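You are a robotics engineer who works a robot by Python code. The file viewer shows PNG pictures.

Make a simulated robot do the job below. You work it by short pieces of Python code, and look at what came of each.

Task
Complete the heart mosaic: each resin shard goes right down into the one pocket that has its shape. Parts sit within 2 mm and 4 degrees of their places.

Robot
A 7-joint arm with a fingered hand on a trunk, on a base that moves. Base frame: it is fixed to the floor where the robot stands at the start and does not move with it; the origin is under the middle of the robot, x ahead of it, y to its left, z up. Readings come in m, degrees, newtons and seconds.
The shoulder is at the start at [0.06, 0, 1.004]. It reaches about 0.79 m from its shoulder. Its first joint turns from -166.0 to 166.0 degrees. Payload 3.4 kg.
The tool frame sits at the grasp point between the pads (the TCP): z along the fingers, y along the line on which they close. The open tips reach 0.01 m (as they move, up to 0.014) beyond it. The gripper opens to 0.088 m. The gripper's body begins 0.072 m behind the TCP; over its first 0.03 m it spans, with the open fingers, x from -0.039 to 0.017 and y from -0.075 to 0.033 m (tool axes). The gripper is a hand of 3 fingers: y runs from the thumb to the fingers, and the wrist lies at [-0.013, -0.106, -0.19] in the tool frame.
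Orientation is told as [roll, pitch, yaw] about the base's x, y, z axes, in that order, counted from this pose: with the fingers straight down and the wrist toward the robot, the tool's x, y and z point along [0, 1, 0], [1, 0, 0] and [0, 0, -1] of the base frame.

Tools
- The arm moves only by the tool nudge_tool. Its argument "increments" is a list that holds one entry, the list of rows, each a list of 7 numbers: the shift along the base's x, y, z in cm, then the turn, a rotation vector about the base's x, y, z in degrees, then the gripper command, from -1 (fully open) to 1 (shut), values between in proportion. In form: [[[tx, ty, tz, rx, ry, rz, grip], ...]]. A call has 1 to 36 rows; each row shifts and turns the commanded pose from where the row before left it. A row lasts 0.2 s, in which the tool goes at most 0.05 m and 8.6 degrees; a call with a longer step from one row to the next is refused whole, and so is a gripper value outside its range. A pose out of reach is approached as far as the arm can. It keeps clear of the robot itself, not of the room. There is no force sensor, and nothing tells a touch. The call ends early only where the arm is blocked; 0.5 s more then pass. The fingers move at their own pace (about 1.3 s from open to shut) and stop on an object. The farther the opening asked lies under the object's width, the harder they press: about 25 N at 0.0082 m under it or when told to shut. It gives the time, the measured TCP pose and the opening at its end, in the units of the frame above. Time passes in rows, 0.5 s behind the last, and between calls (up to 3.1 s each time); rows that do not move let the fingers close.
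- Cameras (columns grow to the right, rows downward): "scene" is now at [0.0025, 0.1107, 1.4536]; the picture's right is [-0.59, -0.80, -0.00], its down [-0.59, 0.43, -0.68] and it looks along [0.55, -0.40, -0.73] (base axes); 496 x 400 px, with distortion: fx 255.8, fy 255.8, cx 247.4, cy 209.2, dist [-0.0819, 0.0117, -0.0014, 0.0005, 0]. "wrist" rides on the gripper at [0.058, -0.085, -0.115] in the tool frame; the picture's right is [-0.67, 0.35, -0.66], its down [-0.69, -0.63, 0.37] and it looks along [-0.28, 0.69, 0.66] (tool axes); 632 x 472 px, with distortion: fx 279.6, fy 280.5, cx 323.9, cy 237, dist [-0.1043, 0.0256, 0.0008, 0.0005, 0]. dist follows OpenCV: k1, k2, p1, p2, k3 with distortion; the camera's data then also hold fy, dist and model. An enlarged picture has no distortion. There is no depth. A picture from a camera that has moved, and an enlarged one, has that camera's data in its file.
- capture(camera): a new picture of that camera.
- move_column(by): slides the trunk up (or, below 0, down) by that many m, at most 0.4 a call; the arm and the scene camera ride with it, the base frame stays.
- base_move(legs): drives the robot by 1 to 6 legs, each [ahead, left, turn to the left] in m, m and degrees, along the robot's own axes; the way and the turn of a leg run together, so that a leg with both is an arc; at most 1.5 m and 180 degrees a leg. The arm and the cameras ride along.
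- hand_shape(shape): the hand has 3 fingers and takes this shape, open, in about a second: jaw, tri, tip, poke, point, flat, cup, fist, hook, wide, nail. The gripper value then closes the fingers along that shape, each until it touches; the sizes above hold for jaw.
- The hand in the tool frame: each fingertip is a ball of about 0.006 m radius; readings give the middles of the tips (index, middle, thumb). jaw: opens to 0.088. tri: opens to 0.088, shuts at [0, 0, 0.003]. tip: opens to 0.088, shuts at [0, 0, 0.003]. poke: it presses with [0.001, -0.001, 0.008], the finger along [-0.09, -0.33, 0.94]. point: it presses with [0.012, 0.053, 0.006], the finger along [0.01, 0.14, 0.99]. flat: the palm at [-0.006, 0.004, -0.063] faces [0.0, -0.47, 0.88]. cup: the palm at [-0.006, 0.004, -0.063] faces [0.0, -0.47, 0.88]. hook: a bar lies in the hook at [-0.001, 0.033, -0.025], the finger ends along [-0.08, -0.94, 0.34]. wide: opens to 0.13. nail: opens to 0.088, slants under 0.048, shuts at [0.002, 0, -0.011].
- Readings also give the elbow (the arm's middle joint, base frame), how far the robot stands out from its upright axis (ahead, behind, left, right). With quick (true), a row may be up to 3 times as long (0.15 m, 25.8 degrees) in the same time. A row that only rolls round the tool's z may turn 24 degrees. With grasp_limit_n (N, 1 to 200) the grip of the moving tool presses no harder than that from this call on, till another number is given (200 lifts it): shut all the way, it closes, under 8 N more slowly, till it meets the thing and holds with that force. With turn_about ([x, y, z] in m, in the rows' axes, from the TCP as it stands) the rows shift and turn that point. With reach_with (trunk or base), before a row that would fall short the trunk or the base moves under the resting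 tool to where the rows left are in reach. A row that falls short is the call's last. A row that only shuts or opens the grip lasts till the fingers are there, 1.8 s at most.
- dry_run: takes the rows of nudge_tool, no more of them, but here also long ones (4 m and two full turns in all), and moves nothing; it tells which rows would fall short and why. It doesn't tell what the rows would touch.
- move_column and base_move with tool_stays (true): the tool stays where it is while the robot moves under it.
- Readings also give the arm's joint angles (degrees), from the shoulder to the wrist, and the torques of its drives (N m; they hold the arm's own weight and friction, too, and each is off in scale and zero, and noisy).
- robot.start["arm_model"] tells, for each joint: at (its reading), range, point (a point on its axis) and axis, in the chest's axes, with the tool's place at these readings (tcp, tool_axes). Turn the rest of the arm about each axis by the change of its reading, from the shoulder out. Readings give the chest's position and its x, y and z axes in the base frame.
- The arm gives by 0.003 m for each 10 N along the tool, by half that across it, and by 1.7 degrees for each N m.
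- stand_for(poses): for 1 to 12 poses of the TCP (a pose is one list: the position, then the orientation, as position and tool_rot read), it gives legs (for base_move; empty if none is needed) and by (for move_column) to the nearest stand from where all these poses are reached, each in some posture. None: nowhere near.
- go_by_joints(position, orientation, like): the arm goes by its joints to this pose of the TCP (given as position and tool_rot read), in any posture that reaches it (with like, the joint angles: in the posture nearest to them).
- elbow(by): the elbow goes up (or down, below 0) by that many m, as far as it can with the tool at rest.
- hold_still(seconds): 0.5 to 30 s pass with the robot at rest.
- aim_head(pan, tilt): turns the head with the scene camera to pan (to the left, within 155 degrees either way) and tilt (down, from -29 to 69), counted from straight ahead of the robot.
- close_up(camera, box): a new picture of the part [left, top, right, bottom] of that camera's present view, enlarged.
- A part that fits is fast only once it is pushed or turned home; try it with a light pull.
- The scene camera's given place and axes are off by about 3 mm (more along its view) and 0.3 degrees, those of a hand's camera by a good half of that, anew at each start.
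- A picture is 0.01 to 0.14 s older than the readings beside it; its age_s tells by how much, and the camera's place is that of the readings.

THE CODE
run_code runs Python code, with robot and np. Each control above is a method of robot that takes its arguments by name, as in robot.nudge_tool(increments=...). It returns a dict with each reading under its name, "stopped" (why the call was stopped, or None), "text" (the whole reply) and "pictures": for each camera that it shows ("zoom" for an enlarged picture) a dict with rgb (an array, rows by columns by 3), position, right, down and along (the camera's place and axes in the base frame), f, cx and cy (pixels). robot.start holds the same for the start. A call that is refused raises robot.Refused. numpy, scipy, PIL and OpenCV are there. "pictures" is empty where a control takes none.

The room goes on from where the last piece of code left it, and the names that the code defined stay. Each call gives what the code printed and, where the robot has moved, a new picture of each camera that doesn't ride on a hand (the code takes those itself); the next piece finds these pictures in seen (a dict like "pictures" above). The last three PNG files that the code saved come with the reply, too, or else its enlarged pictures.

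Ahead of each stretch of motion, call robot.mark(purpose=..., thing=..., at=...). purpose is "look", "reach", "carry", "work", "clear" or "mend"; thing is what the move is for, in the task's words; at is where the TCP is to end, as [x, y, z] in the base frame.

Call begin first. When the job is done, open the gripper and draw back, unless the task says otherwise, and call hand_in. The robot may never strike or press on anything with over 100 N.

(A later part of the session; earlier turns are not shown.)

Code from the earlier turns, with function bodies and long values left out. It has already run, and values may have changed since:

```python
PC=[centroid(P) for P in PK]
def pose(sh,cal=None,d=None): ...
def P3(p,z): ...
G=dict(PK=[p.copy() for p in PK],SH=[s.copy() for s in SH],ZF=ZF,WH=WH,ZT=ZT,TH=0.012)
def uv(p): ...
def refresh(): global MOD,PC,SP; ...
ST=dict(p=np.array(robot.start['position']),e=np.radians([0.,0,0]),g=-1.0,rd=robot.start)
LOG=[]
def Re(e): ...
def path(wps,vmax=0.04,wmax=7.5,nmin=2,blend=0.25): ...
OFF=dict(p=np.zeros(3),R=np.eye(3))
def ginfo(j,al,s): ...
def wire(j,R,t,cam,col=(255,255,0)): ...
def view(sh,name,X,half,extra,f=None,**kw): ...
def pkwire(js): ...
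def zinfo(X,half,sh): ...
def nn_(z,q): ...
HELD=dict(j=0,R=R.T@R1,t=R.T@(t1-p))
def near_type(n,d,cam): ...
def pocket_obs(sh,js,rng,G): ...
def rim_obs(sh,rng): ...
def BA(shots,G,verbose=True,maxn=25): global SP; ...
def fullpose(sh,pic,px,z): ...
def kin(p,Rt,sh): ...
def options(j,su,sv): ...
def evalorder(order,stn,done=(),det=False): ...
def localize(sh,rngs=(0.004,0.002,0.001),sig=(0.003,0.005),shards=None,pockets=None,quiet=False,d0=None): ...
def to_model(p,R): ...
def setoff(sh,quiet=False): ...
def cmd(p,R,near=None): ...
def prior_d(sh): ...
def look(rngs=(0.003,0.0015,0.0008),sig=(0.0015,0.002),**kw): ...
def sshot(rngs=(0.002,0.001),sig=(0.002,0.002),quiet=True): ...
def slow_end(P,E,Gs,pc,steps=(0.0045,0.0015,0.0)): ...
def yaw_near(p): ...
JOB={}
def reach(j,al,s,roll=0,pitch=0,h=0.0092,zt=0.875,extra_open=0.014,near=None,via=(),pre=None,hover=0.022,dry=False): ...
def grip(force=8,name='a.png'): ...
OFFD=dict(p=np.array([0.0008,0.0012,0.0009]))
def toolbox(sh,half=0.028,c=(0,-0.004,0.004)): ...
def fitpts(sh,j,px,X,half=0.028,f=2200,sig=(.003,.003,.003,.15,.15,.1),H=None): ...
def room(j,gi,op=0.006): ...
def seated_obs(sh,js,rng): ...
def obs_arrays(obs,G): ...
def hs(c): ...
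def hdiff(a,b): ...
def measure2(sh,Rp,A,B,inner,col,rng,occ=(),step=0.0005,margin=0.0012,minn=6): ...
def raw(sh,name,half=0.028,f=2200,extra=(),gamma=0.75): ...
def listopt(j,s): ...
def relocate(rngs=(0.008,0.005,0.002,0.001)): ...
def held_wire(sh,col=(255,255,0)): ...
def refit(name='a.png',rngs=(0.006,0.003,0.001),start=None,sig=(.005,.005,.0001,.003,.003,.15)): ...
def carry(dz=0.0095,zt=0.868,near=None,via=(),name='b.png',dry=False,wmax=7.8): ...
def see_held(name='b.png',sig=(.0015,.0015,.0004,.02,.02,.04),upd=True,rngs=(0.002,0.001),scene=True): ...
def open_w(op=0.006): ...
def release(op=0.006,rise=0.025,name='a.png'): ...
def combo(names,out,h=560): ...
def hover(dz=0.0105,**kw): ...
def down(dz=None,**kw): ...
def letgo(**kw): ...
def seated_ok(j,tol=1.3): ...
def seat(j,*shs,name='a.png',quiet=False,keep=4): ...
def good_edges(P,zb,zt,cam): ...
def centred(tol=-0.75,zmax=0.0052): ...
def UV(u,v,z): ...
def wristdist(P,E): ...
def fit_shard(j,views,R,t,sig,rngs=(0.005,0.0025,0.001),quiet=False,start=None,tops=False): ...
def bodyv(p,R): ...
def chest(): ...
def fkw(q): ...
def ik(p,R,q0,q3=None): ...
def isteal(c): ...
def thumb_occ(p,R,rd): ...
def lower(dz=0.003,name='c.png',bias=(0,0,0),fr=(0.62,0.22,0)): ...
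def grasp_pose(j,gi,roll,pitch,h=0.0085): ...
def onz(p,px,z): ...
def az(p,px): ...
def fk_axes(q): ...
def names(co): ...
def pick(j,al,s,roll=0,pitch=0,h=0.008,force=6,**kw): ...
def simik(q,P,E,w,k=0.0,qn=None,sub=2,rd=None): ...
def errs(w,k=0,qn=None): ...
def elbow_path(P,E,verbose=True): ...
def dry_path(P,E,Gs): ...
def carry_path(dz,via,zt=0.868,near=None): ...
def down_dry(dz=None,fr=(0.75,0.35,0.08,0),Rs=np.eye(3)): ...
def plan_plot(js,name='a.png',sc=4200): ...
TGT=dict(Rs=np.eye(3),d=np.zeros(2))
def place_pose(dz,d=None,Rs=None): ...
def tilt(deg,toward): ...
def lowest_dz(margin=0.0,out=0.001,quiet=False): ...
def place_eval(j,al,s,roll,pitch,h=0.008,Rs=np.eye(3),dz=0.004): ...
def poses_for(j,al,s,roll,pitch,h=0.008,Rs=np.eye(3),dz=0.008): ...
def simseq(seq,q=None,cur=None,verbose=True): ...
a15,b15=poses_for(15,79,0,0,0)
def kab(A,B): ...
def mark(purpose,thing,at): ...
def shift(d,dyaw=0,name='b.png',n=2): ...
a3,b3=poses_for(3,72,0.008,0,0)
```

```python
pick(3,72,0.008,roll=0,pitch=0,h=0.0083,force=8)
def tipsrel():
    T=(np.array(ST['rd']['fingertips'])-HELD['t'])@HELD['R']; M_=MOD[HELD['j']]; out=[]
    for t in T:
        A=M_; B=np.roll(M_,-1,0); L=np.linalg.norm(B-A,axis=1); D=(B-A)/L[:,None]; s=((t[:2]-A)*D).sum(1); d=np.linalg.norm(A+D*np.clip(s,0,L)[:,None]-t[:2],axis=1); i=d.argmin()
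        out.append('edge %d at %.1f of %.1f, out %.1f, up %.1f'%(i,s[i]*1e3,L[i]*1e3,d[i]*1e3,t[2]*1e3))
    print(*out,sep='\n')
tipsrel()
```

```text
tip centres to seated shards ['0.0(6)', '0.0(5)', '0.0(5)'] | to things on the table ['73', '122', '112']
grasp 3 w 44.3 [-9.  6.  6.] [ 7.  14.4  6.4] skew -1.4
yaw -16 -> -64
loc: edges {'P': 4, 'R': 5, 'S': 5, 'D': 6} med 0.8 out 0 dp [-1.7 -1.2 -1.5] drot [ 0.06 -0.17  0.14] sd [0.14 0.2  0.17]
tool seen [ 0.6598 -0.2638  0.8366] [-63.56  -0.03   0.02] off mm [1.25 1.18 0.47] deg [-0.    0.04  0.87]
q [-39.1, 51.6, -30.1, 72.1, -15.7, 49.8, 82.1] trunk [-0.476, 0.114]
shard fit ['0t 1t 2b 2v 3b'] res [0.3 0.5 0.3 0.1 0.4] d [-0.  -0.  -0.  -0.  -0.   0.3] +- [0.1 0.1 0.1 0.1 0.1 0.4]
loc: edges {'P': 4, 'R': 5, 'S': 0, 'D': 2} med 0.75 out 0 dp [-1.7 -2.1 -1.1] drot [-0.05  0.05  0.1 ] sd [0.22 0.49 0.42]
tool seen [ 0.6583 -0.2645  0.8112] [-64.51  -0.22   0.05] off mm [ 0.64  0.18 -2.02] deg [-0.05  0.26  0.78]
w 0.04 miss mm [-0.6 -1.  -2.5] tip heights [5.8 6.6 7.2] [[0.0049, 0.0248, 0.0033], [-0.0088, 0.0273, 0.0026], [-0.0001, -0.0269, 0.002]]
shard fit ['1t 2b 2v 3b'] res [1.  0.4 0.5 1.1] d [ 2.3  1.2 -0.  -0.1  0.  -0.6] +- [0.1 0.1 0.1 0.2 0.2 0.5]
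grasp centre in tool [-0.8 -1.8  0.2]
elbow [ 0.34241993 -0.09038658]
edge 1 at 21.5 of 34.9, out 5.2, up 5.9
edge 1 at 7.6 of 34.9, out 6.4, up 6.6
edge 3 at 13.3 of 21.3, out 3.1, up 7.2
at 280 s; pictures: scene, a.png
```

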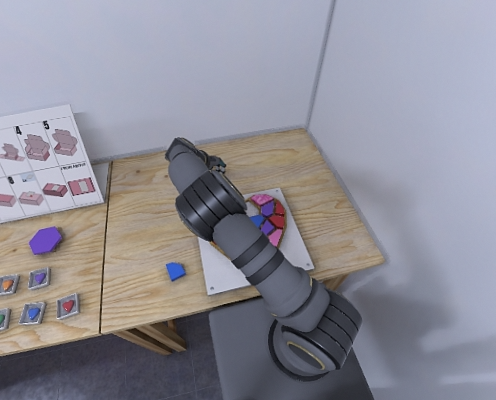

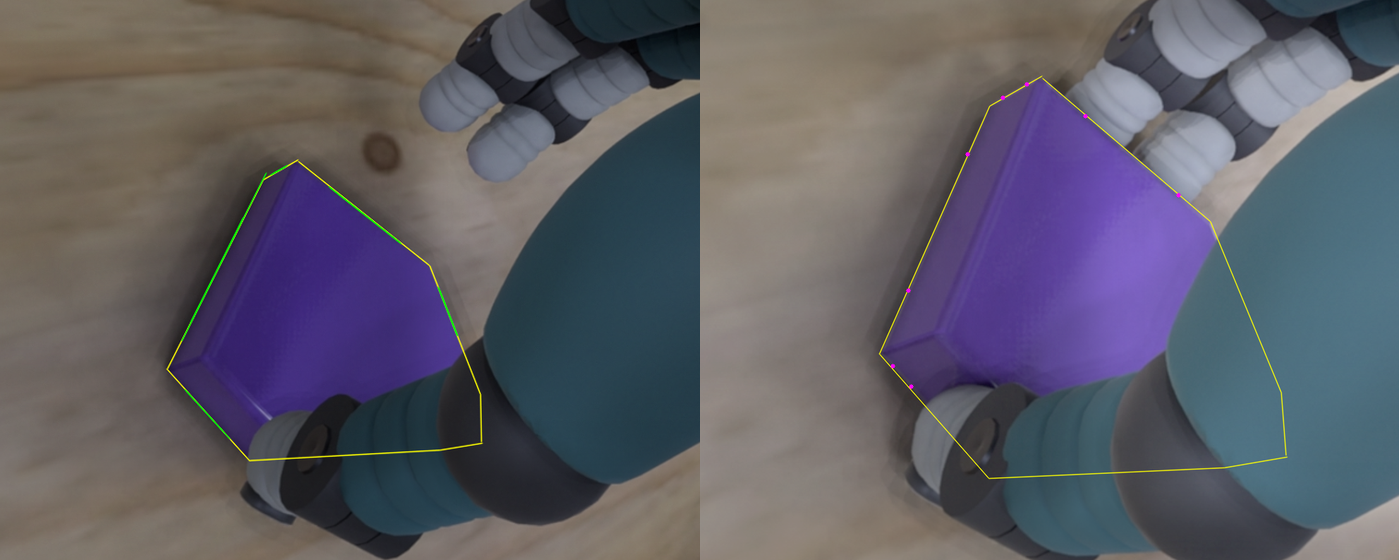

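```python
refit('a.png',rngs=(0.004,0.0015,0.001),sig=(.005,.005,.0015,.006,.006,.1)); tipsrel(); print(lowest_dz(-0.0005)); print(ST['rd']['position'],ST['p'],ST['rd']['chest position'],LOG[-2][3]['position'],LOG[-2][0],LOG[-2][3]['chest position'])
carry(dz=0.017,dry=True,zt=0.864)
```

```text
shard fit ['1t 2b 2v 3b'] res [0.5 0.4 0.4 0.2] d [ 2.8  1.9 -1.  -0.1  0.1 -0.4] +- [0.4 0.4 0.6 0.3 0.3 0.5]
grasp centre in tool [-1.1 -1.   1.1]
edge 1 at 21.8 of 34.9, out 4.5, up 6.8
edge 1 at 7.9 of 34.9, out 5.7, up 7.6
edge 3 at 13.1 of 21.3, out 3.9, up 8.1
tips over shard foot [6.8 7.6 8.1] lowest dz [10.6 10.5 10.6] corner heights [10.6 10.6 10.6 10.6 10.6 10.6]
0.01056711570559932
[0.6596, -0.2629, 0.813] [ 0.65769273 -0.26471413  0.81321468] [0.0467, -0.2326, 1.0024] [0.6612, -0.2626, 0.8369] [ 0.65854558 -0.26503031  0.83608542] [0.0467, -0.2326, 1.0024]
yaw -65 -> 72 24 rows
every row is in reach
elbow foreseen: end [ 0.257 -0.405] z 1.156 min v -0.405 min z 1.134 q [ 69.  51.  70. 109. -13.  51. -84.] wrist dist 0.359..0.500
at 280 s; pictures: scene, a.png
```

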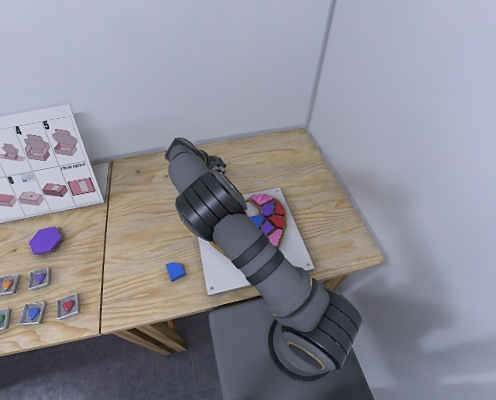

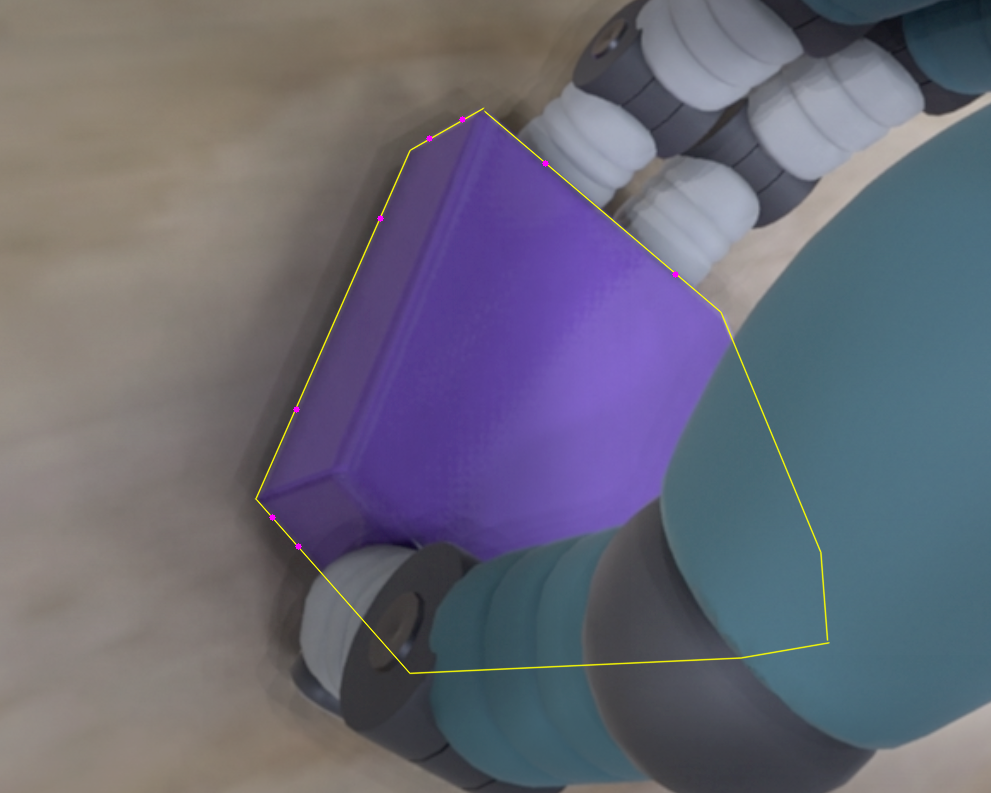

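```python
OFFD['p']=np.array([-0.0006,0.0016,-0.0004]); sh=hover(dz=0.017,zt=0.864); tipsrel(); print(lowest_dz(-0.0005),uv(np.array(ST['rd']['elbow'])))
```

```text
yaw -65 -> 72 24 rows
q [67.8, 50.7, 69.4, 108.2, -12.4, 51.0, -85.0] elbow [0.1731, -0.4478, 1.16] trunk [-0.476, 0.114]
loc: edges {'P': 8, 'R': 7, 'S': 6, 'D': 46} med 1.08 out 6 dp [ 0.4 -0.4 -0.3] drot [ 0.   -0.04  0.1 ] sd [0.08 0.06 0.03]
tool seen [ 0.4782 -0.3115  0.8434] [72.91 -0.44  0.12] off mm [1.92 0.92 0.91] deg [-0.2  -0.1   0.58]
as held: mm [ 2.56 -0.63 18.34] deg [-0.2  -0.1   0.58]
shard fit ['1t 2b 2v 3b', '0t 2b 3t 3v 4t'] res [1.1 0.3 0.6 0.6 1.4 0.8 0.1 0.6 0.5] d [ 0.6 -0.9 -0.4 -0.2  0.4  1.4] +- [0.2 0.1 0.2 0.6 0.6 0.3]
shard to pocket mm [ 3.18 -1.53 17.96] deg [-0.42  0.29  1.96] gaps [-1.58  1.1   3.28  0.09 -2.27 -2.79]
w 0.0395 tips over floor [24.9 25.  26. ]
edge 1 at 22.2 of 34.9, out 4.2, up 7.1
edge 1 at 8.6 of 34.9, out 4.7, up 7.3
edge 3 at 12.5 of 21.3, out 4.0, up 7.8
tips over shard foot [7.1 7.3 7.8] lowest dz [10.  10.2 11. ] corner heights [11. 11. 11. 11. 11. 11.]
0.0109638717752513 [ 0.26101528 -0.40293855]
at 286 s; pictures: scene, a.png
```

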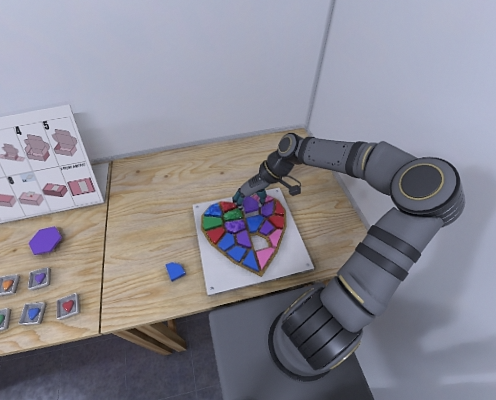

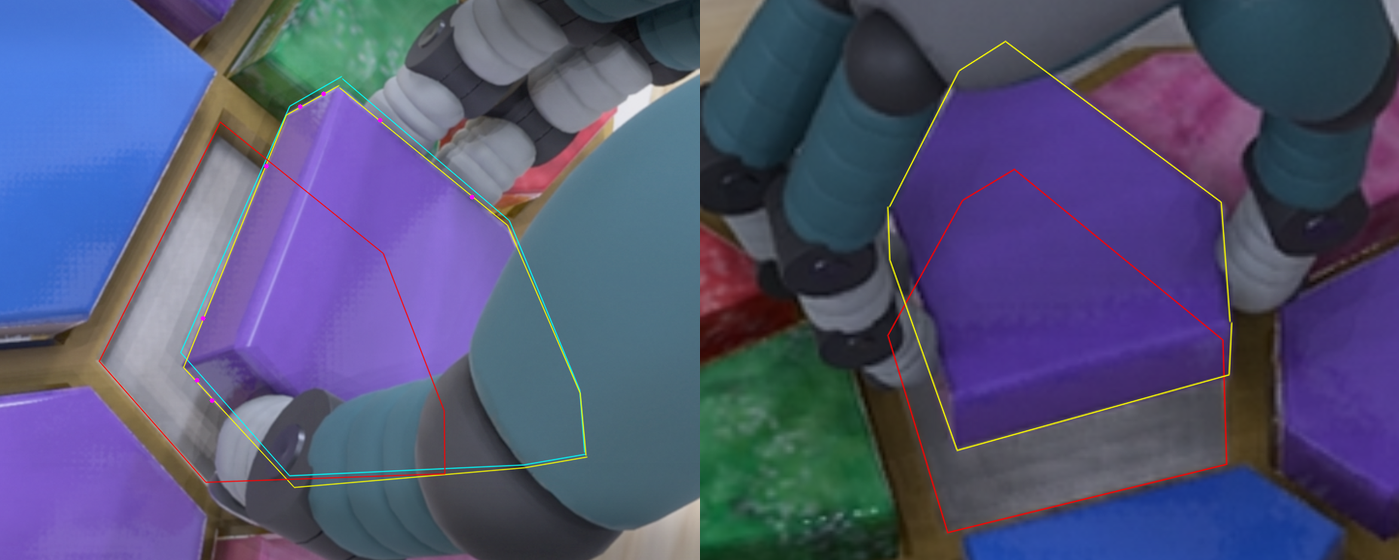

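```python
sh=down(dz=0.0106,bias=(0.0008,-0.0003,0)); print(centred(tol=-0.4,zmax=0.0122))
```

```text
loc: edges {'P': 6, 'R': 6, 'S': 7, 'D': 44} med 0.86 out 6 dp [-0.4 -0.6  0.2] drot [-0.    0.01  0.05] sd [0.08 0.06 0.03]
tool seen [ 0.4754 -0.3092  0.8344] [70.89 -0.53 -0.37] off mm [ 1.53  1.78 -0.73] deg [-0.17 -0.05  0.51]
as held: mm [0.39 0.55 8.95] deg [ 0.03  0.05 -0.07]
shard fit ['1t 2b 2v 3b', '0t 2b 3t 3v 4t'] res [0.2 1.5 0.5 0.4 1.2 0.5 1.  1.4 0.8] d [-0.8  0.  -0.   0.3  0.7 -1.7] +- [0.2 0.1 0.2 0.6 0.6 0.4]
shard to pocket mm [-0.41  0.57  8.93] deg [ 0.34  0.71 -1.74] gaps [ 0.42 -0.6  -0.44  0.84  0.43  1.16]
w 0.0395 tips over floor [16.1 16.2 16.9]
NOT centred -0.601576389765851
False
at 287 s; pictures: scene, b.png
```

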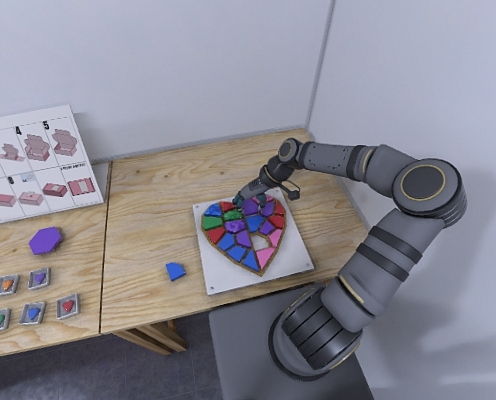

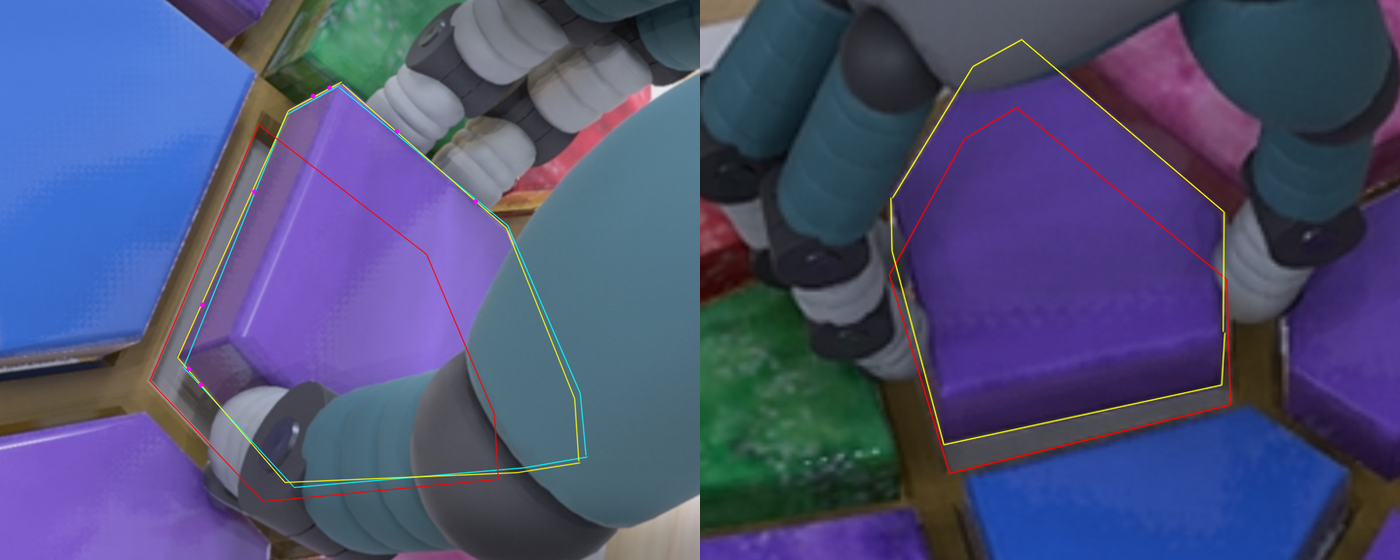

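```python
sh=shift([0.0002,-0.0003,0.0018],dyaw=1.2); print(centred(tol=-0.4,zmax=0.0125)); tipsrel()
```

```text
loc: edges {'P': 7, 'R': 7, 'S': 7, 'D': 44} med 0.91 out 5 dp [-0.8 -0.6 -1.9] drot [-0.01 -0.03  0.01] sd [0.08 0.06 0.03]
tool seen [ 0.475  -0.309   0.8366] [71.92 -0.56 -0.36] off mm [ 0.9   2.25 -0.31] deg [-0.19 -0.07  0.34]
as held: mm [-0.77  0.9  11.16] deg [ 0.31  0.7  -0.71]
shard fit ['1t 2b 2v 3b', '2b 3t 3v 4t'] res [0.3 0.8 0.5 0.3 0.6 0.8 1.5 0.7] d [-0.1  0.1 -0.  -0.   0.2 -0.2] +- [0.2 0.1 0.2 0.6 0.6 0.4]
shard to pocket mm [-0.83  0.97 11.16] deg [ 0.31  0.87 -0.9 ] gaps [ 0.55 -0.55 -0.66  1.05  1.34  1.38]
w 0.0396 tips over floor [18.3 18.5 19.1]
NOT centred -0.6631731441197886
False
edge 1 at 22.2 of 34.9, out 4.0, up 6.9
edge 1 at 8.7 of 34.9, out 4.9, up 7.3
edge 3 at 11.4 of 21.3, out 4.1, up 7.9
at 288 s; pictures: scene, b.png
```

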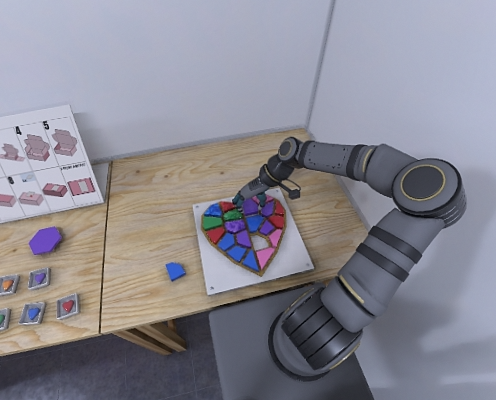

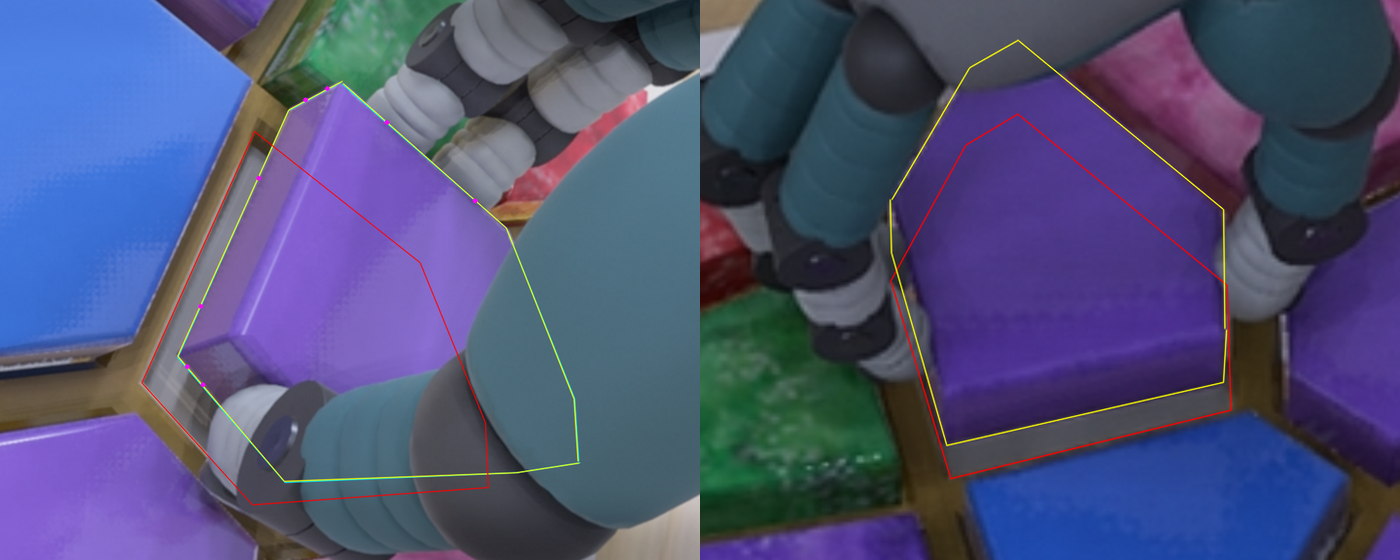

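```python
sh=shift([0.0007,-0.0008,0.0],dyaw=0.6)
if centred(tol=-0.45,zmax=0.0127) and JOB['pose'][1][2]-G['ZF']>0.0102: letgo(op=0.006)
```

```text
loc: edges {'P': 6, 'R': 8, 'S': 7, 'D': 43} med 0.91 out 6 dp [-0.9  0.5 -0.5] drot [0.01 0.08 0.05] sd [0.08 0.06 0.03]
tool seen [ 0.4756 -0.3106  0.8367] [72.4  -0.58 -0.36] off mm [ 0.81  1.49 -0.18] deg [-0.2  -0.09  0.23]
as held: mm [-0.2  -0.52 11.29] deg [ 0.29  0.85 -0.42]
shard fit ['1t 2b 2v 3b', '0t 2b 3t 3v 4t'] res [1.1 0.9 0.5 0.4 2.4 1.  0.1 0.5 0.6] d [ 0.3  0.1 -0.2 -0.  -0.6  0.2] +- [0.2 0.1 0.2 0.6 0.6 0.4]
shard to pocket mm [ 0.06 -0.45 11.13] deg [ 0.26  0.24 -0.18] gaps [0.84 0.96 0.69 0.23 0.08 0.66]
w 0.0388 tips over floor [18.5 18.6 18.9]
loc: edges {'P': 4, 'R': 11, 'S': 6, 'D': 45} med 1.01 out 4 dp [0.6 0.8 0.4] drot [ 0.07  0.02 -0.07] sd [0.09 0.07 0.03]
tool seen [ 0.4743 -0.3104  0.8625] [72.35 -0.54 -0.35] off mm [-0.56  1.71  0.58] deg [-0.19 -0.05  0.18]
shard fit ['0t 3t 3v 4t 5t', '0t 1t 2v'] res [1.1 0.9 0.4 0.4 0.3 0.7 0.2 0.5] d [-0.3  0.4  0.1  0.5  0.2  0.4] +- [0.2 0.1 0.2 0.9 0.6 0.3]
seat 3 corner heights [ 0.   0.2  0.4  0.1 -0.  -0. ] +-0.2 | flat fit [-0.25  0.45] 0.3 deg edges 8 res med 0.5 max 1.6 min gap 0.17
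at 290 s; pictures: scene, c.png
```

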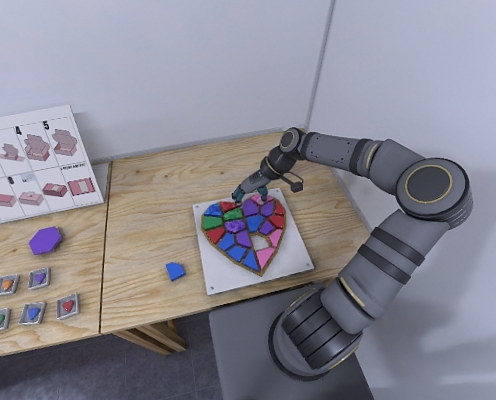

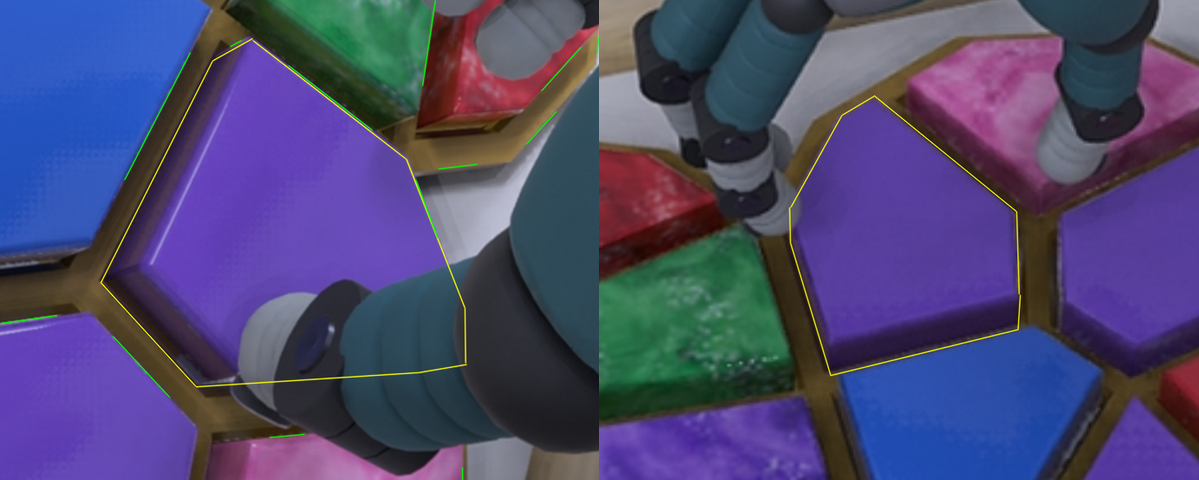

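```python
for al,s in [(79,0),(80,0.002),(80,0.003),(81,0.004)]:
    place_eval(15,al,s,0,0,h=0.0088); room(15,ginfo(15,al,s))
OFFD['p']=np.array([0.0002,0.0016,-0.0004])
reach(15,80,0.003,roll=0,pitch=0,h=0.0088,dry=True)
a15,b15=poses_for(15,80,0.003,0,0); simseq([('pick15',a15),('place15',b15)])
```

```text
15 79 0 roll 0 pitch 0 w 37.9 [ 4. -1. -1.] [ 7.1 16.9 17.8] com 0.0 tips [9.  8.8 9.7] wd 0.298 wrist [ 0.438 -0.307]
tip centres to seated shards ['0.0(17)', '0.0(14)', '0.0(14)'] | to things on the table ['40', '105', '108']
15 80 0.002 roll 0 pitch 0 w 38.1 [ 3. -2. -2.] [ 8.6 14.4 20.2] com 2.0 tips [9.  8.8 9.7] wd 0.298 wrist [ 0.438 -0.307]
tip centres to seated shards ['0.0(17)', '0.0(14)', '0.0(14)'] | to things on the table ['39', '104', '107']
15 80 0.003 roll 0 pitch 0 w 38.2 [ 3. -2. -2.] [ 9.6 13.4 21.2] com 3.0 tips [9.  8.8 9.7] wd 0.297 wrist [ 0.437 -0.307]
tip centres to seated shards ['0.0(17)', '0.0(14)', '0.0(14)'] | to things on the table ['39', '104', '107']
15 81 0.004 roll 0 pitch 0 w 38.2 [ 2. -3. -3.] [10.2 12.  22.6] com 4.0 tips [9.  8.8 9.7] wd 0.297 wrist [ 0.438 -0.307]
tip centres to seated shards ['0.0(17)', '0.0(14)', '0.0(14)'] | to things on the table ['39', '103', '106']
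grasp 15 w 38.2 [ 3. -2. -2.] [ 9.6 13.4 21.2] skew 0.6
yaw 72 -> 93
every row is in reach
elbow foreseen: end [ 0.318 -0.303] z 1.191 min v -0.400 min z 1.168 q [ 37.  42.  74. 126.  -8.  31. -70.] wrist dist 0.325..0.385
pick15 yaw 93 elbow [ 0.331 -0.298] min v -0.401 q [ 33.  44.  69. 126. -10.  27. -71.] wd 0.324..0.391 end 0.324 err 0.0
place15 yaw 80 elbow [ 0.186 -0.416] min v -0.416 q [ 90.  48.  82. 132. -14.  49. -90.] wd 0.289..0.329 end 0.297 err 0.0
at 290 s; pictures: scene
```

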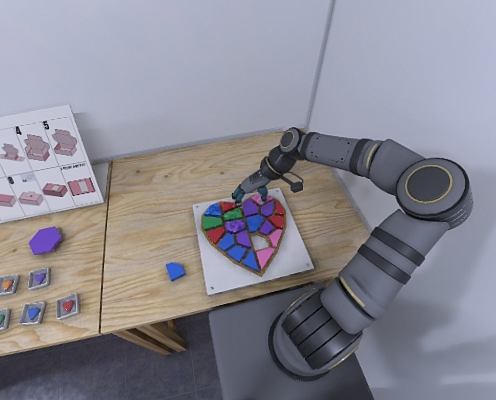

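```python
pick(15,80,0.002,roll=0,pitch=0,h=0.0086,force=8); tipsrel(); print(lowest_dz(-0.0005))
```

```text
tip centres to seated shards ['0.0(17)', '0.0(14)', '0.0(14)'] | to things on the table ['39', '104', '107']
grasp 15 w 38.1 [ 3. -2. -2.] [ 8.6 14.4 20.2] skew 0.6
yaw 72 -> 93
loc: edges {'P': 0, 'R': 0, 'S': 4, 'D': 0} med 0.31 out 0 dp [-0.3  0.2 -0.9] drot [-0.01  0.01  0.02] sd [0.36 0.35 0.52]
tool seen [ 0.399  -0.0472  0.8354] [93.44 -0.    0.59] off mm [ 0.29  2.13 -1.01] deg [-0.59 -0.03  0.44]
q [35.4, 41.8, 73.4, 124.9, -8.6, 31.0, -69.6] trunk [-0.476, 0.114]
shard fit ['0b 0v 3t 4t'] res [0.4 0.5 0.3 0.4] d [-0.  -0.  -0.   0.  -0.  -0.1] +- [0.1 0.1 0.1 0.1 0.1 0.3]
NOT gripping
elbow [ 0.31660428 -0.29836082]
edge 1 at 21.0 of 34.9, out 12.4, up 7.1
edge 1 at 7.0 of 34.9, out 11.2, up 7.8
edge 3 at 13.6 of 21.3, out 8.7, up 7.6
tips over shard foot [7.1 7.8 7.6] lowest dz [11.5 10.8 12. ] corner heights [12. 12. 12. 12. 12. 12.]
0.011976782524852556
at 293 s; pictures: scene, a.png
```

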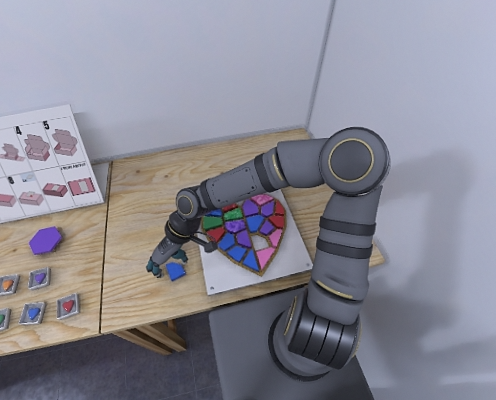

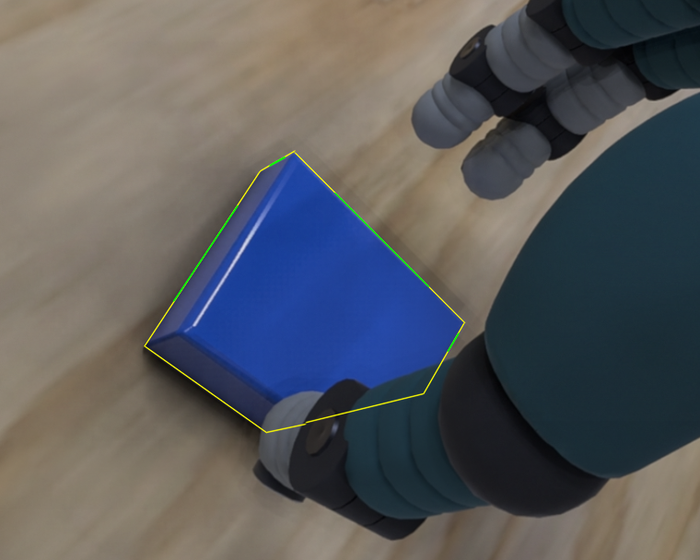

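```python
OFF['p'][2]=-0.0005; grip(8,'a.png'); refit('a.png',rngs=(0.004,0.0015,0.001),sig=(.005,.005,.0015,.006,.006,.1)); tipsrel(); print(lowest_dz(-0.0005)); carry(dz=0.016,zt=0.862,dry=True)
```

```text
few edges
tool seen [ 0.3994 -0.0488  0.8141] [92.96  0.07 -0.22] off mm [ 0.78  1.03 -0.43] deg [-0.37  0.05  0.39]
w 0.0334 miss mm [ 0.5 -1.1  0.1] tip heights [9.8 9.7 9.2] [[0.0045, 0.0219, 0.0023], [-0.0096, 0.022, 0.0024], [-0.0008, -0.0258, 0.0027]]
shard fit ['0b 0v 4t'] res [0.3 0.2 0.3] d [-0.1  0.4  0.   0.  -0.  -0.9] +- [0.1 0.1 0.1 0.2 0.2 0.4]
grasp centre in tool [ 0.6 -1.6  3. ]
shard fit ['0b 0v 4t'] res [0.3 0.2 0.3] d [-0.1  0.3  0.1  0.  -0.1 -0.9] +- [0.7 1.2 1.4 0.3 0.3 0.4]
grasp centre in tool [ 0.6 -1.7  2.9]
edge 4 at 33.4 of 48.6, out 4.2, up 9.7
edge 4 at 19.3 of 48.6, out 5.1, up 9.6
edge 1 at 19.8 of 26.6, out 5.2, up 9.1
tips over shard foot [9.7 9.6 9.1] lowest dz [8.  8.5 9.7] corner heights [9.7 9.7 9.7 9.7 9.7]
0.009707513328583467
yaw 93 -> 81 13 rows
every row is in reach
elbow foreseen: end [ 0.183 -0.415] z 1.175 min v -0.415 min z 1.175 q [ 91.  48.  83. 131. -14.  51. -91.] wrist dist 0.290..0.323
at 296 s; pictures: scene, a.png
```

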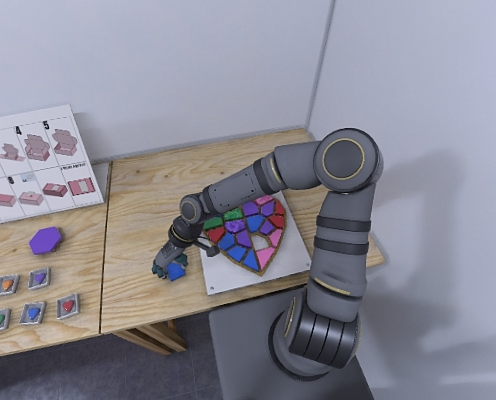

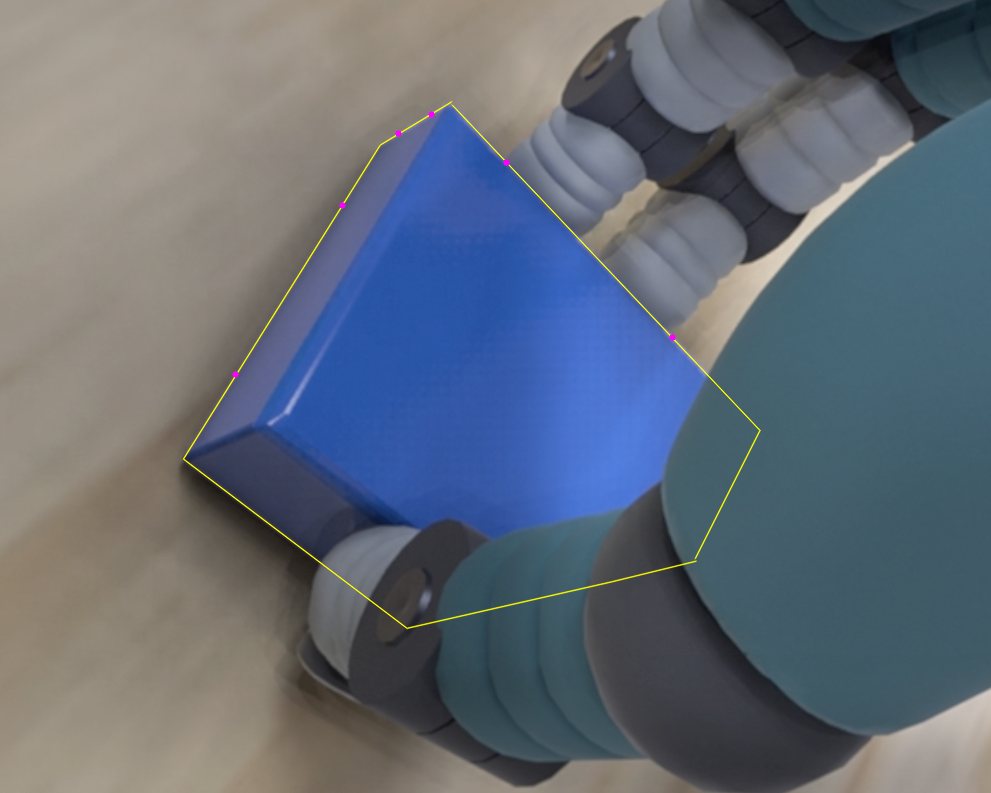

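```python
OFFD['p']=np.array([0.0,0.0015,-0.0004]); sh=hover(dz=0.016,zt=0.862); tipsrel(); print(lowest_dz(-0.0005),uv(np.array(ST['rd']['elbow'])))
```

```text
yaw 93 -> 81 13 rows
q [89.3, 47.6, 82.9, 130.6, -14.4, 50.8, -90.2] elbow [0.1015, -0.447, 1.1746] trunk [-0.476, 0.114]
loc: edges {'P': 3, 'R': 8, 'S': 0, 'D': 32} med 0.91 out 1 dp [ 0.2  0.6 -0.4] drot [-0.1  -0.15 -0.16] sd [0.12 0.15 0.08]
tool seen [ 0.3744 -0.2842  0.8419] [81.39 -0.12  0.33] off mm [ 2.11  2.29 -1.45] deg [-0.57 -0.16  0.55]
as held: mm [ 2.15  0.69 14.95] deg [-0.57 -0.16  0.55]
shard fit ['0b 0v 1b 4t', '0b 1t 1v 2t'] res [0.4 0.5 0.4 0.5 1.3 0.7 0.5 0.2] d [ 0.1 -0.9  0.6 -1.3 -0.8  0.7] +- [0.1 0.1 0.2 0.7 0.6 0.4]
shard to pocket mm [ 2.26 -0.18 15.54] deg [-1.9  -0.95  1.21] gaps [ 2.48  0.26 -1.   -1.57 -0.25]
w 0.0315 tips over floor [22.6 23.7 24.3]
edge 4 at 33.9 of 48.6, out 4.3, up 7.9
edge 4 at 18.4 of 48.6, out 4.6, up 8.6
edge 1 at 19.4 of 26.6, out 4.5, up 8.1
tips over shard foot [7.9 8.6 8.1] lowest dz [ 9.8  9.2 10.4] corner heights [10.4 10.4 10.4 10.4 10.4]
0.010382677766080617 [ 0.19076478 -0.41679737]
at 299 s; pictures: scene, a.png
```

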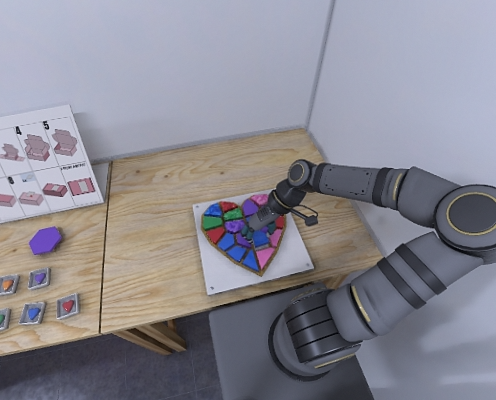

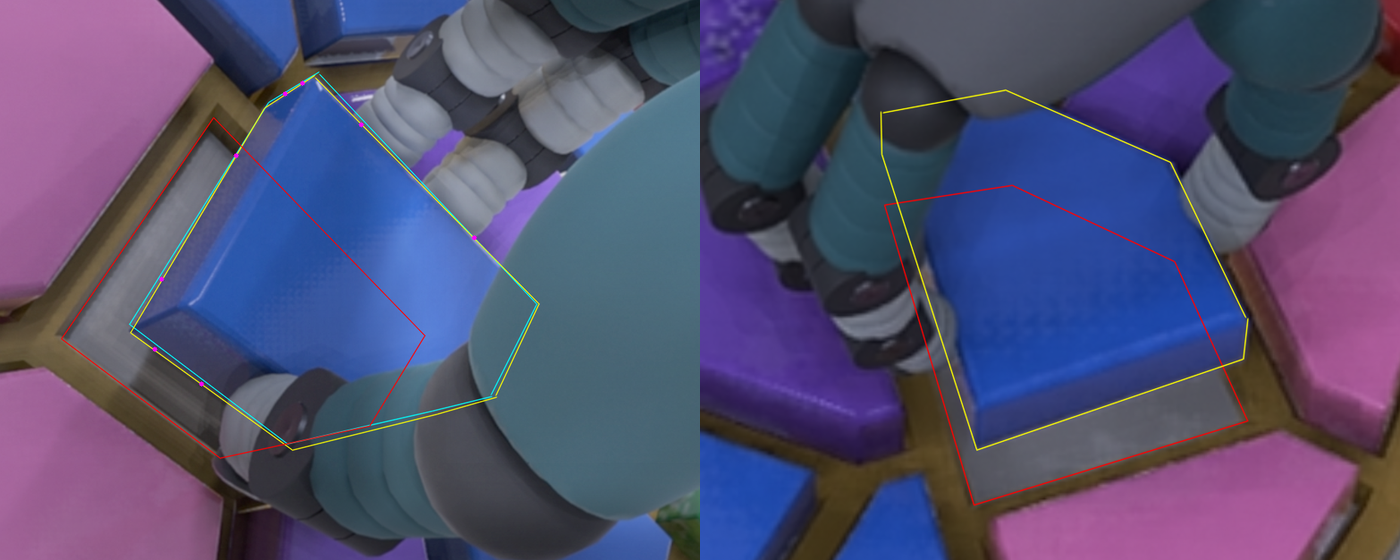

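```python
sh=down(dz=0.0106,bias=(0.0006,0.0002,0)); need=lowest_dz(-0.0005)
if centred(tol=-0.45,zmax=0.0127) and JOB['pose'][1][2]-G['ZF']>need-0.0006: letgo(op=0.006)
```

```text
loc: edges {'P': 2, 'R': 7, 'S': 0, 'D': 30} med 0.98 out 1 dp [-1.3  0.3 -0.8] drot [-0.05 -0.12 -0.07] sd [0.13 0.16 0.08]
tool seen [ 0.372  -0.2847  0.8383] [80.23  1.24 -1.51] off mm [ 1.2   1.76 -0.11] deg [-0.43 -0.07  0.61]
as held: mm [-0.33 -0.3  11.94] deg [0.14 0.09 0.06]
shard fit ['0b 1b 4t', '0b 1t 1v 2t'] res [0.4 0.1 0.1 0.5 1.  0.6 0.1] d [ 0.1  0.1 -0.   0.2 -0.1 -0.1] +- [0.1 0.1 0.1 0.6 0.5 0.4]
shard to pocket mm [-0.26 -0.24 11.9 ] deg [ 0.29  0.04 -0.03] gaps [0.38 0.34 0.55 0.78 0.9 ]
w 0.0315 tips over floor [19.9 20.6 19.9]
tips over shard foot [7.9 8.6 8.1] lowest dz [ 9.8  9.2 10.4] corner heights [10.4 10.4 10.4 10.4 10.4]
loc: edges {'P': 0, 'R': 8, 'S': 0, 'D': 33} med 0.8 out 1 dp [-0.7  0.8 -0.8] drot [-0.   -0.04 -0.07] sd [0.14 0.19 0.09]
tool seen [ 0.3706 -0.2853  0.8626] [80.26  1.19 -1.5 ] off mm [-0.15  1.16 -0.87] deg [-0.45 -0.12  0.64]
shard fit ['1t 1v 2t', '3t 4t'] res [0.3 0.5 0.4 0.1 0.5] d [-1.1  1.1  3.6  0.7 -0.8  0.4] +- [0.2 0.1 0.2 1.4 0.8 0.5]
seat 15 corner heights [3.6 3.  3.3 3.8 4.1] +-0.2 | flat fit [ 0.27 -0.19] 0.1 deg edges 6 res med 0.3 max 0.6 min gap 0.29
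at 302 s; pictures: scene, c.png
```

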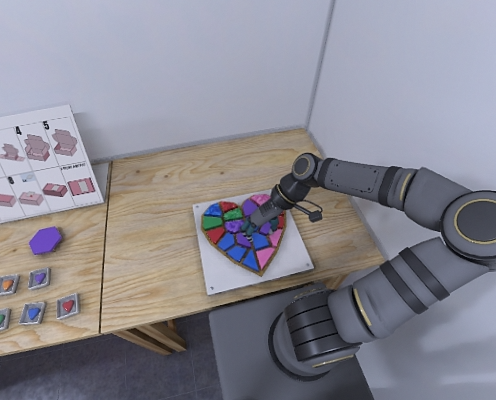

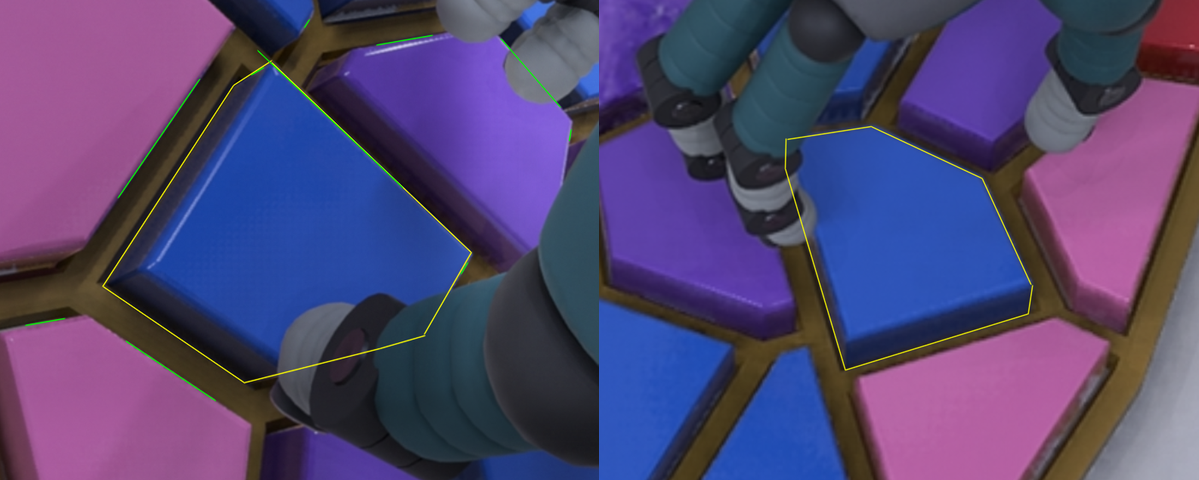

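```python
sh=JOB['after']; s_=JOB['safter']; j=15; t0=P3(PC[j],G['ZF']+G['Z0'])
def topw(j,R,t,col): 
    X=np.c_[MOD[j],np.full(len(MOD[j]),G['TH'])]@R.T+t; return [(X[i],X[(i+1)%len(X)],col) for i in range(len(X))]
print(wire(j,np.eye(3),t0,pose(sh)[1])[0])
ex=lambda:topw(j,np.eye(3),t0+[0.00027,-0.00019,0],(255,255,0))+topw(j,np.eye(3),t0+[-0.0011,0.0011,0.0036],(255,0,0))
view(sh,'t1.png',t0+[0,0,0.008],0.036,ex(),f=2000,obs=False); view(sh,'t2.png',t0+[0,0,0.008],0.036,[],f=2000,obs=False); combo(['t1.png','t2.png'],'a.png',760)
view(s_,'t1.png',t0+[0,0,0.008],0.04,ex(),f=7000,obs=False); view(s_,'t2.png',t0+[0,0,0.008],0.04,[],f=7000,obs=False); combo(['t1.png','t2.png'],'b.png',700)
```

```text
(array([ 0.35546041, -0.26344857,  0.81588414]), array([ 0.34992133, -0.30308455,  0.81588414]), (255, 255, 0))
at 302 s; pictures: a.png, b.png
```

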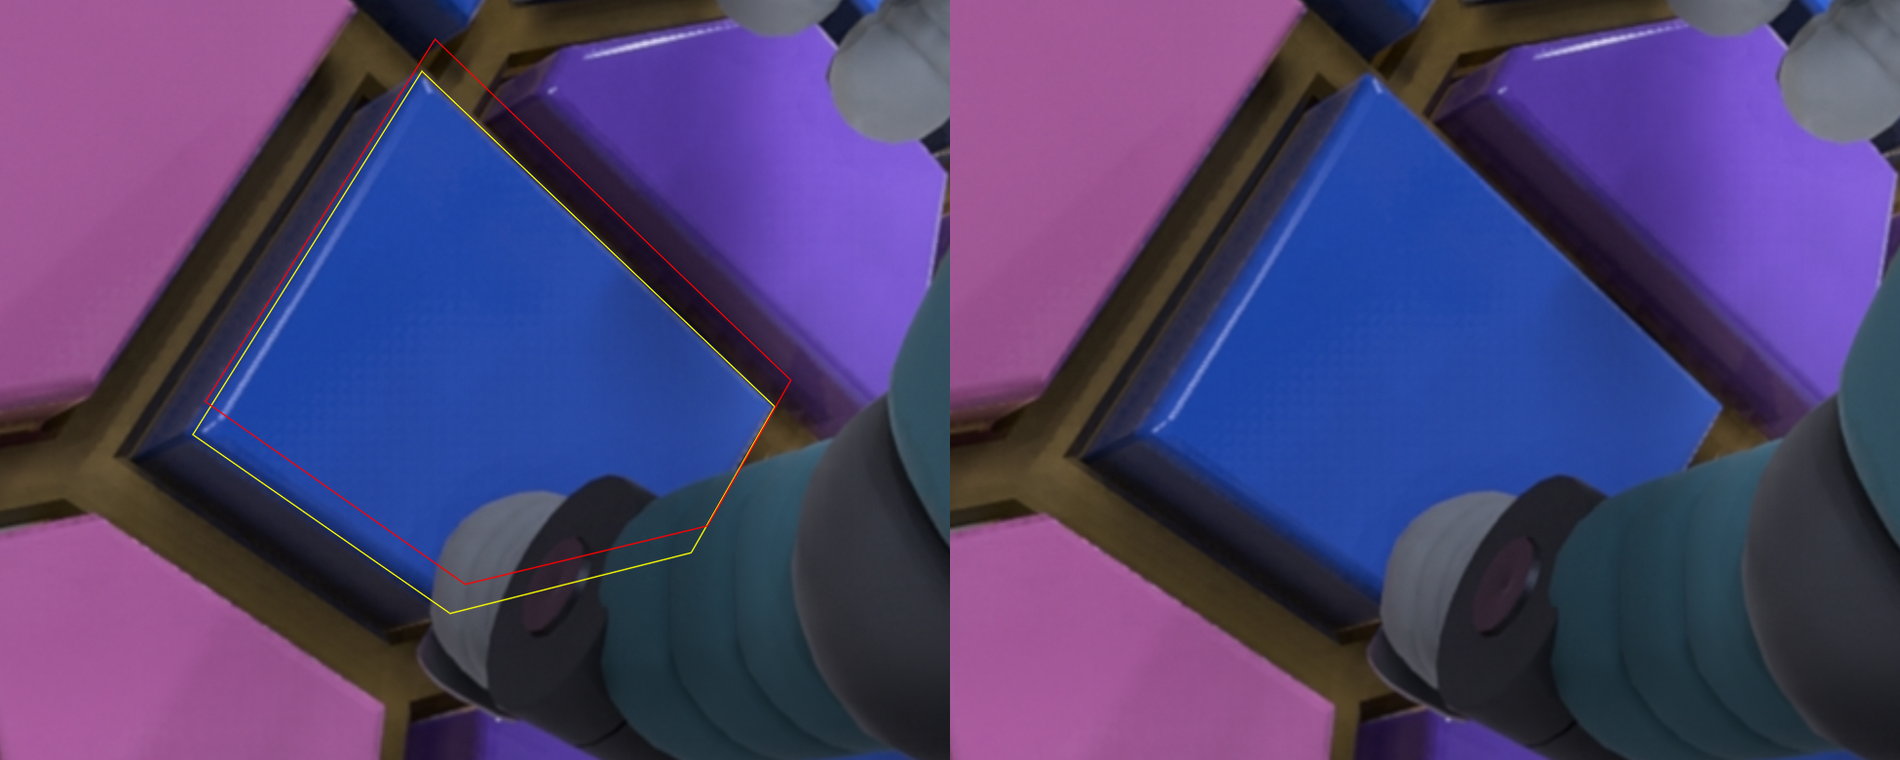

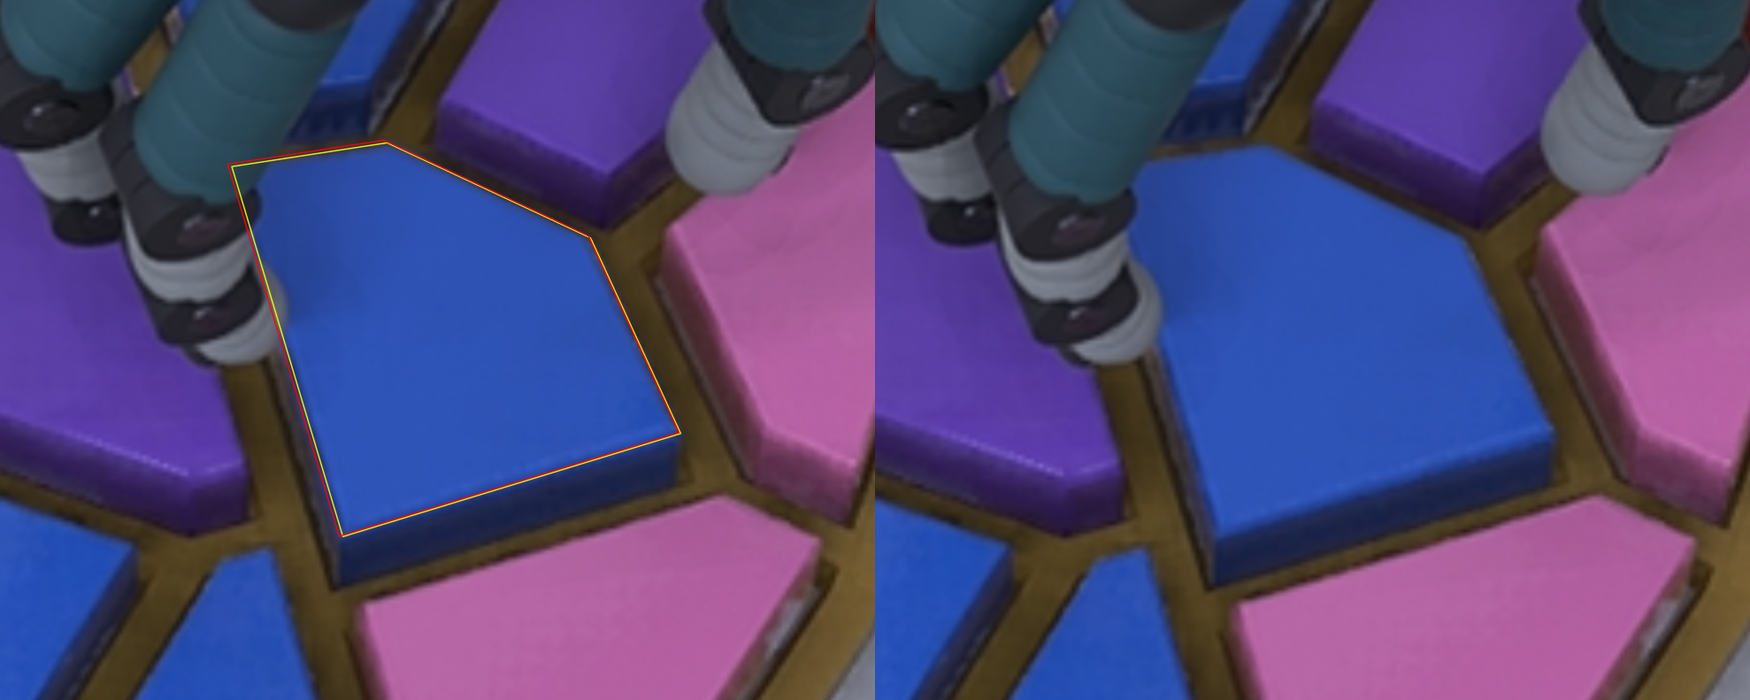

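```python
for u,v,z,yaw in [(0.49,-0.32,0.94,76),(0.50,-0.31,0.95,76),(0.50,-0.30,0.96,72)]:
    pe=UV(u,v,z); ee=np.radians([yaw,0,0]); w=[(ST['p']+[0.005,-0.005,0.03],ST['e'],ST['g']),(pe,ee,-1)]
    P,E,Gs=path(w,vmax=0.025); print(len(P),bodyv(pe,Re(ee))); dry_path(P,E,Gs)
```

```text
9 {'wrist': [0.499, -0.426], 'cam': [0.429, -0.403], 'knuckle': [0.502, -0.28], 'palm': [0.501, -0.37], 'thumb': [0.488, -0.36]}
every row is in reach
elbow foreseen: end [ 0.189 -0.419] z 1.170 min v -0.419 min z 1.170 q [ 89.  49.  84. 100. -12.  77. -92.] wrist dist 0.310..0.422
9 {'wrist': [0.509, -0.416], 'cam': [0.439, -0.393], 'knuckle': [0.512, -0.27], 'palm': [0.511, -0.36], 'thumb': [0.498, -0.35]}
every row is in reach
elbow foreseen: end [ 0.198 -0.416] z 1.172 min v -0.416 min z 1.172 q [ 87.  49.  84.  98. -11.  78. -91.] wrist dist 0.310..0.428
9 {'wrist': [0.501, -0.407], 'cam': [0.433, -0.378], 'knuckle': [0.514, -0.261], 'palm': [0.508, -0.351], 'thumb': [0.496, -0.34]}
every row is in reach
elbow foreseen: end [ 0.19 -0.41] z 1.181 min v -0.415 min z 1.177 q [ 89.  46.  86. 100.  -9.  75. -87.] wrist dist 0.310..0.421
at 302 s; pictures: scene
```

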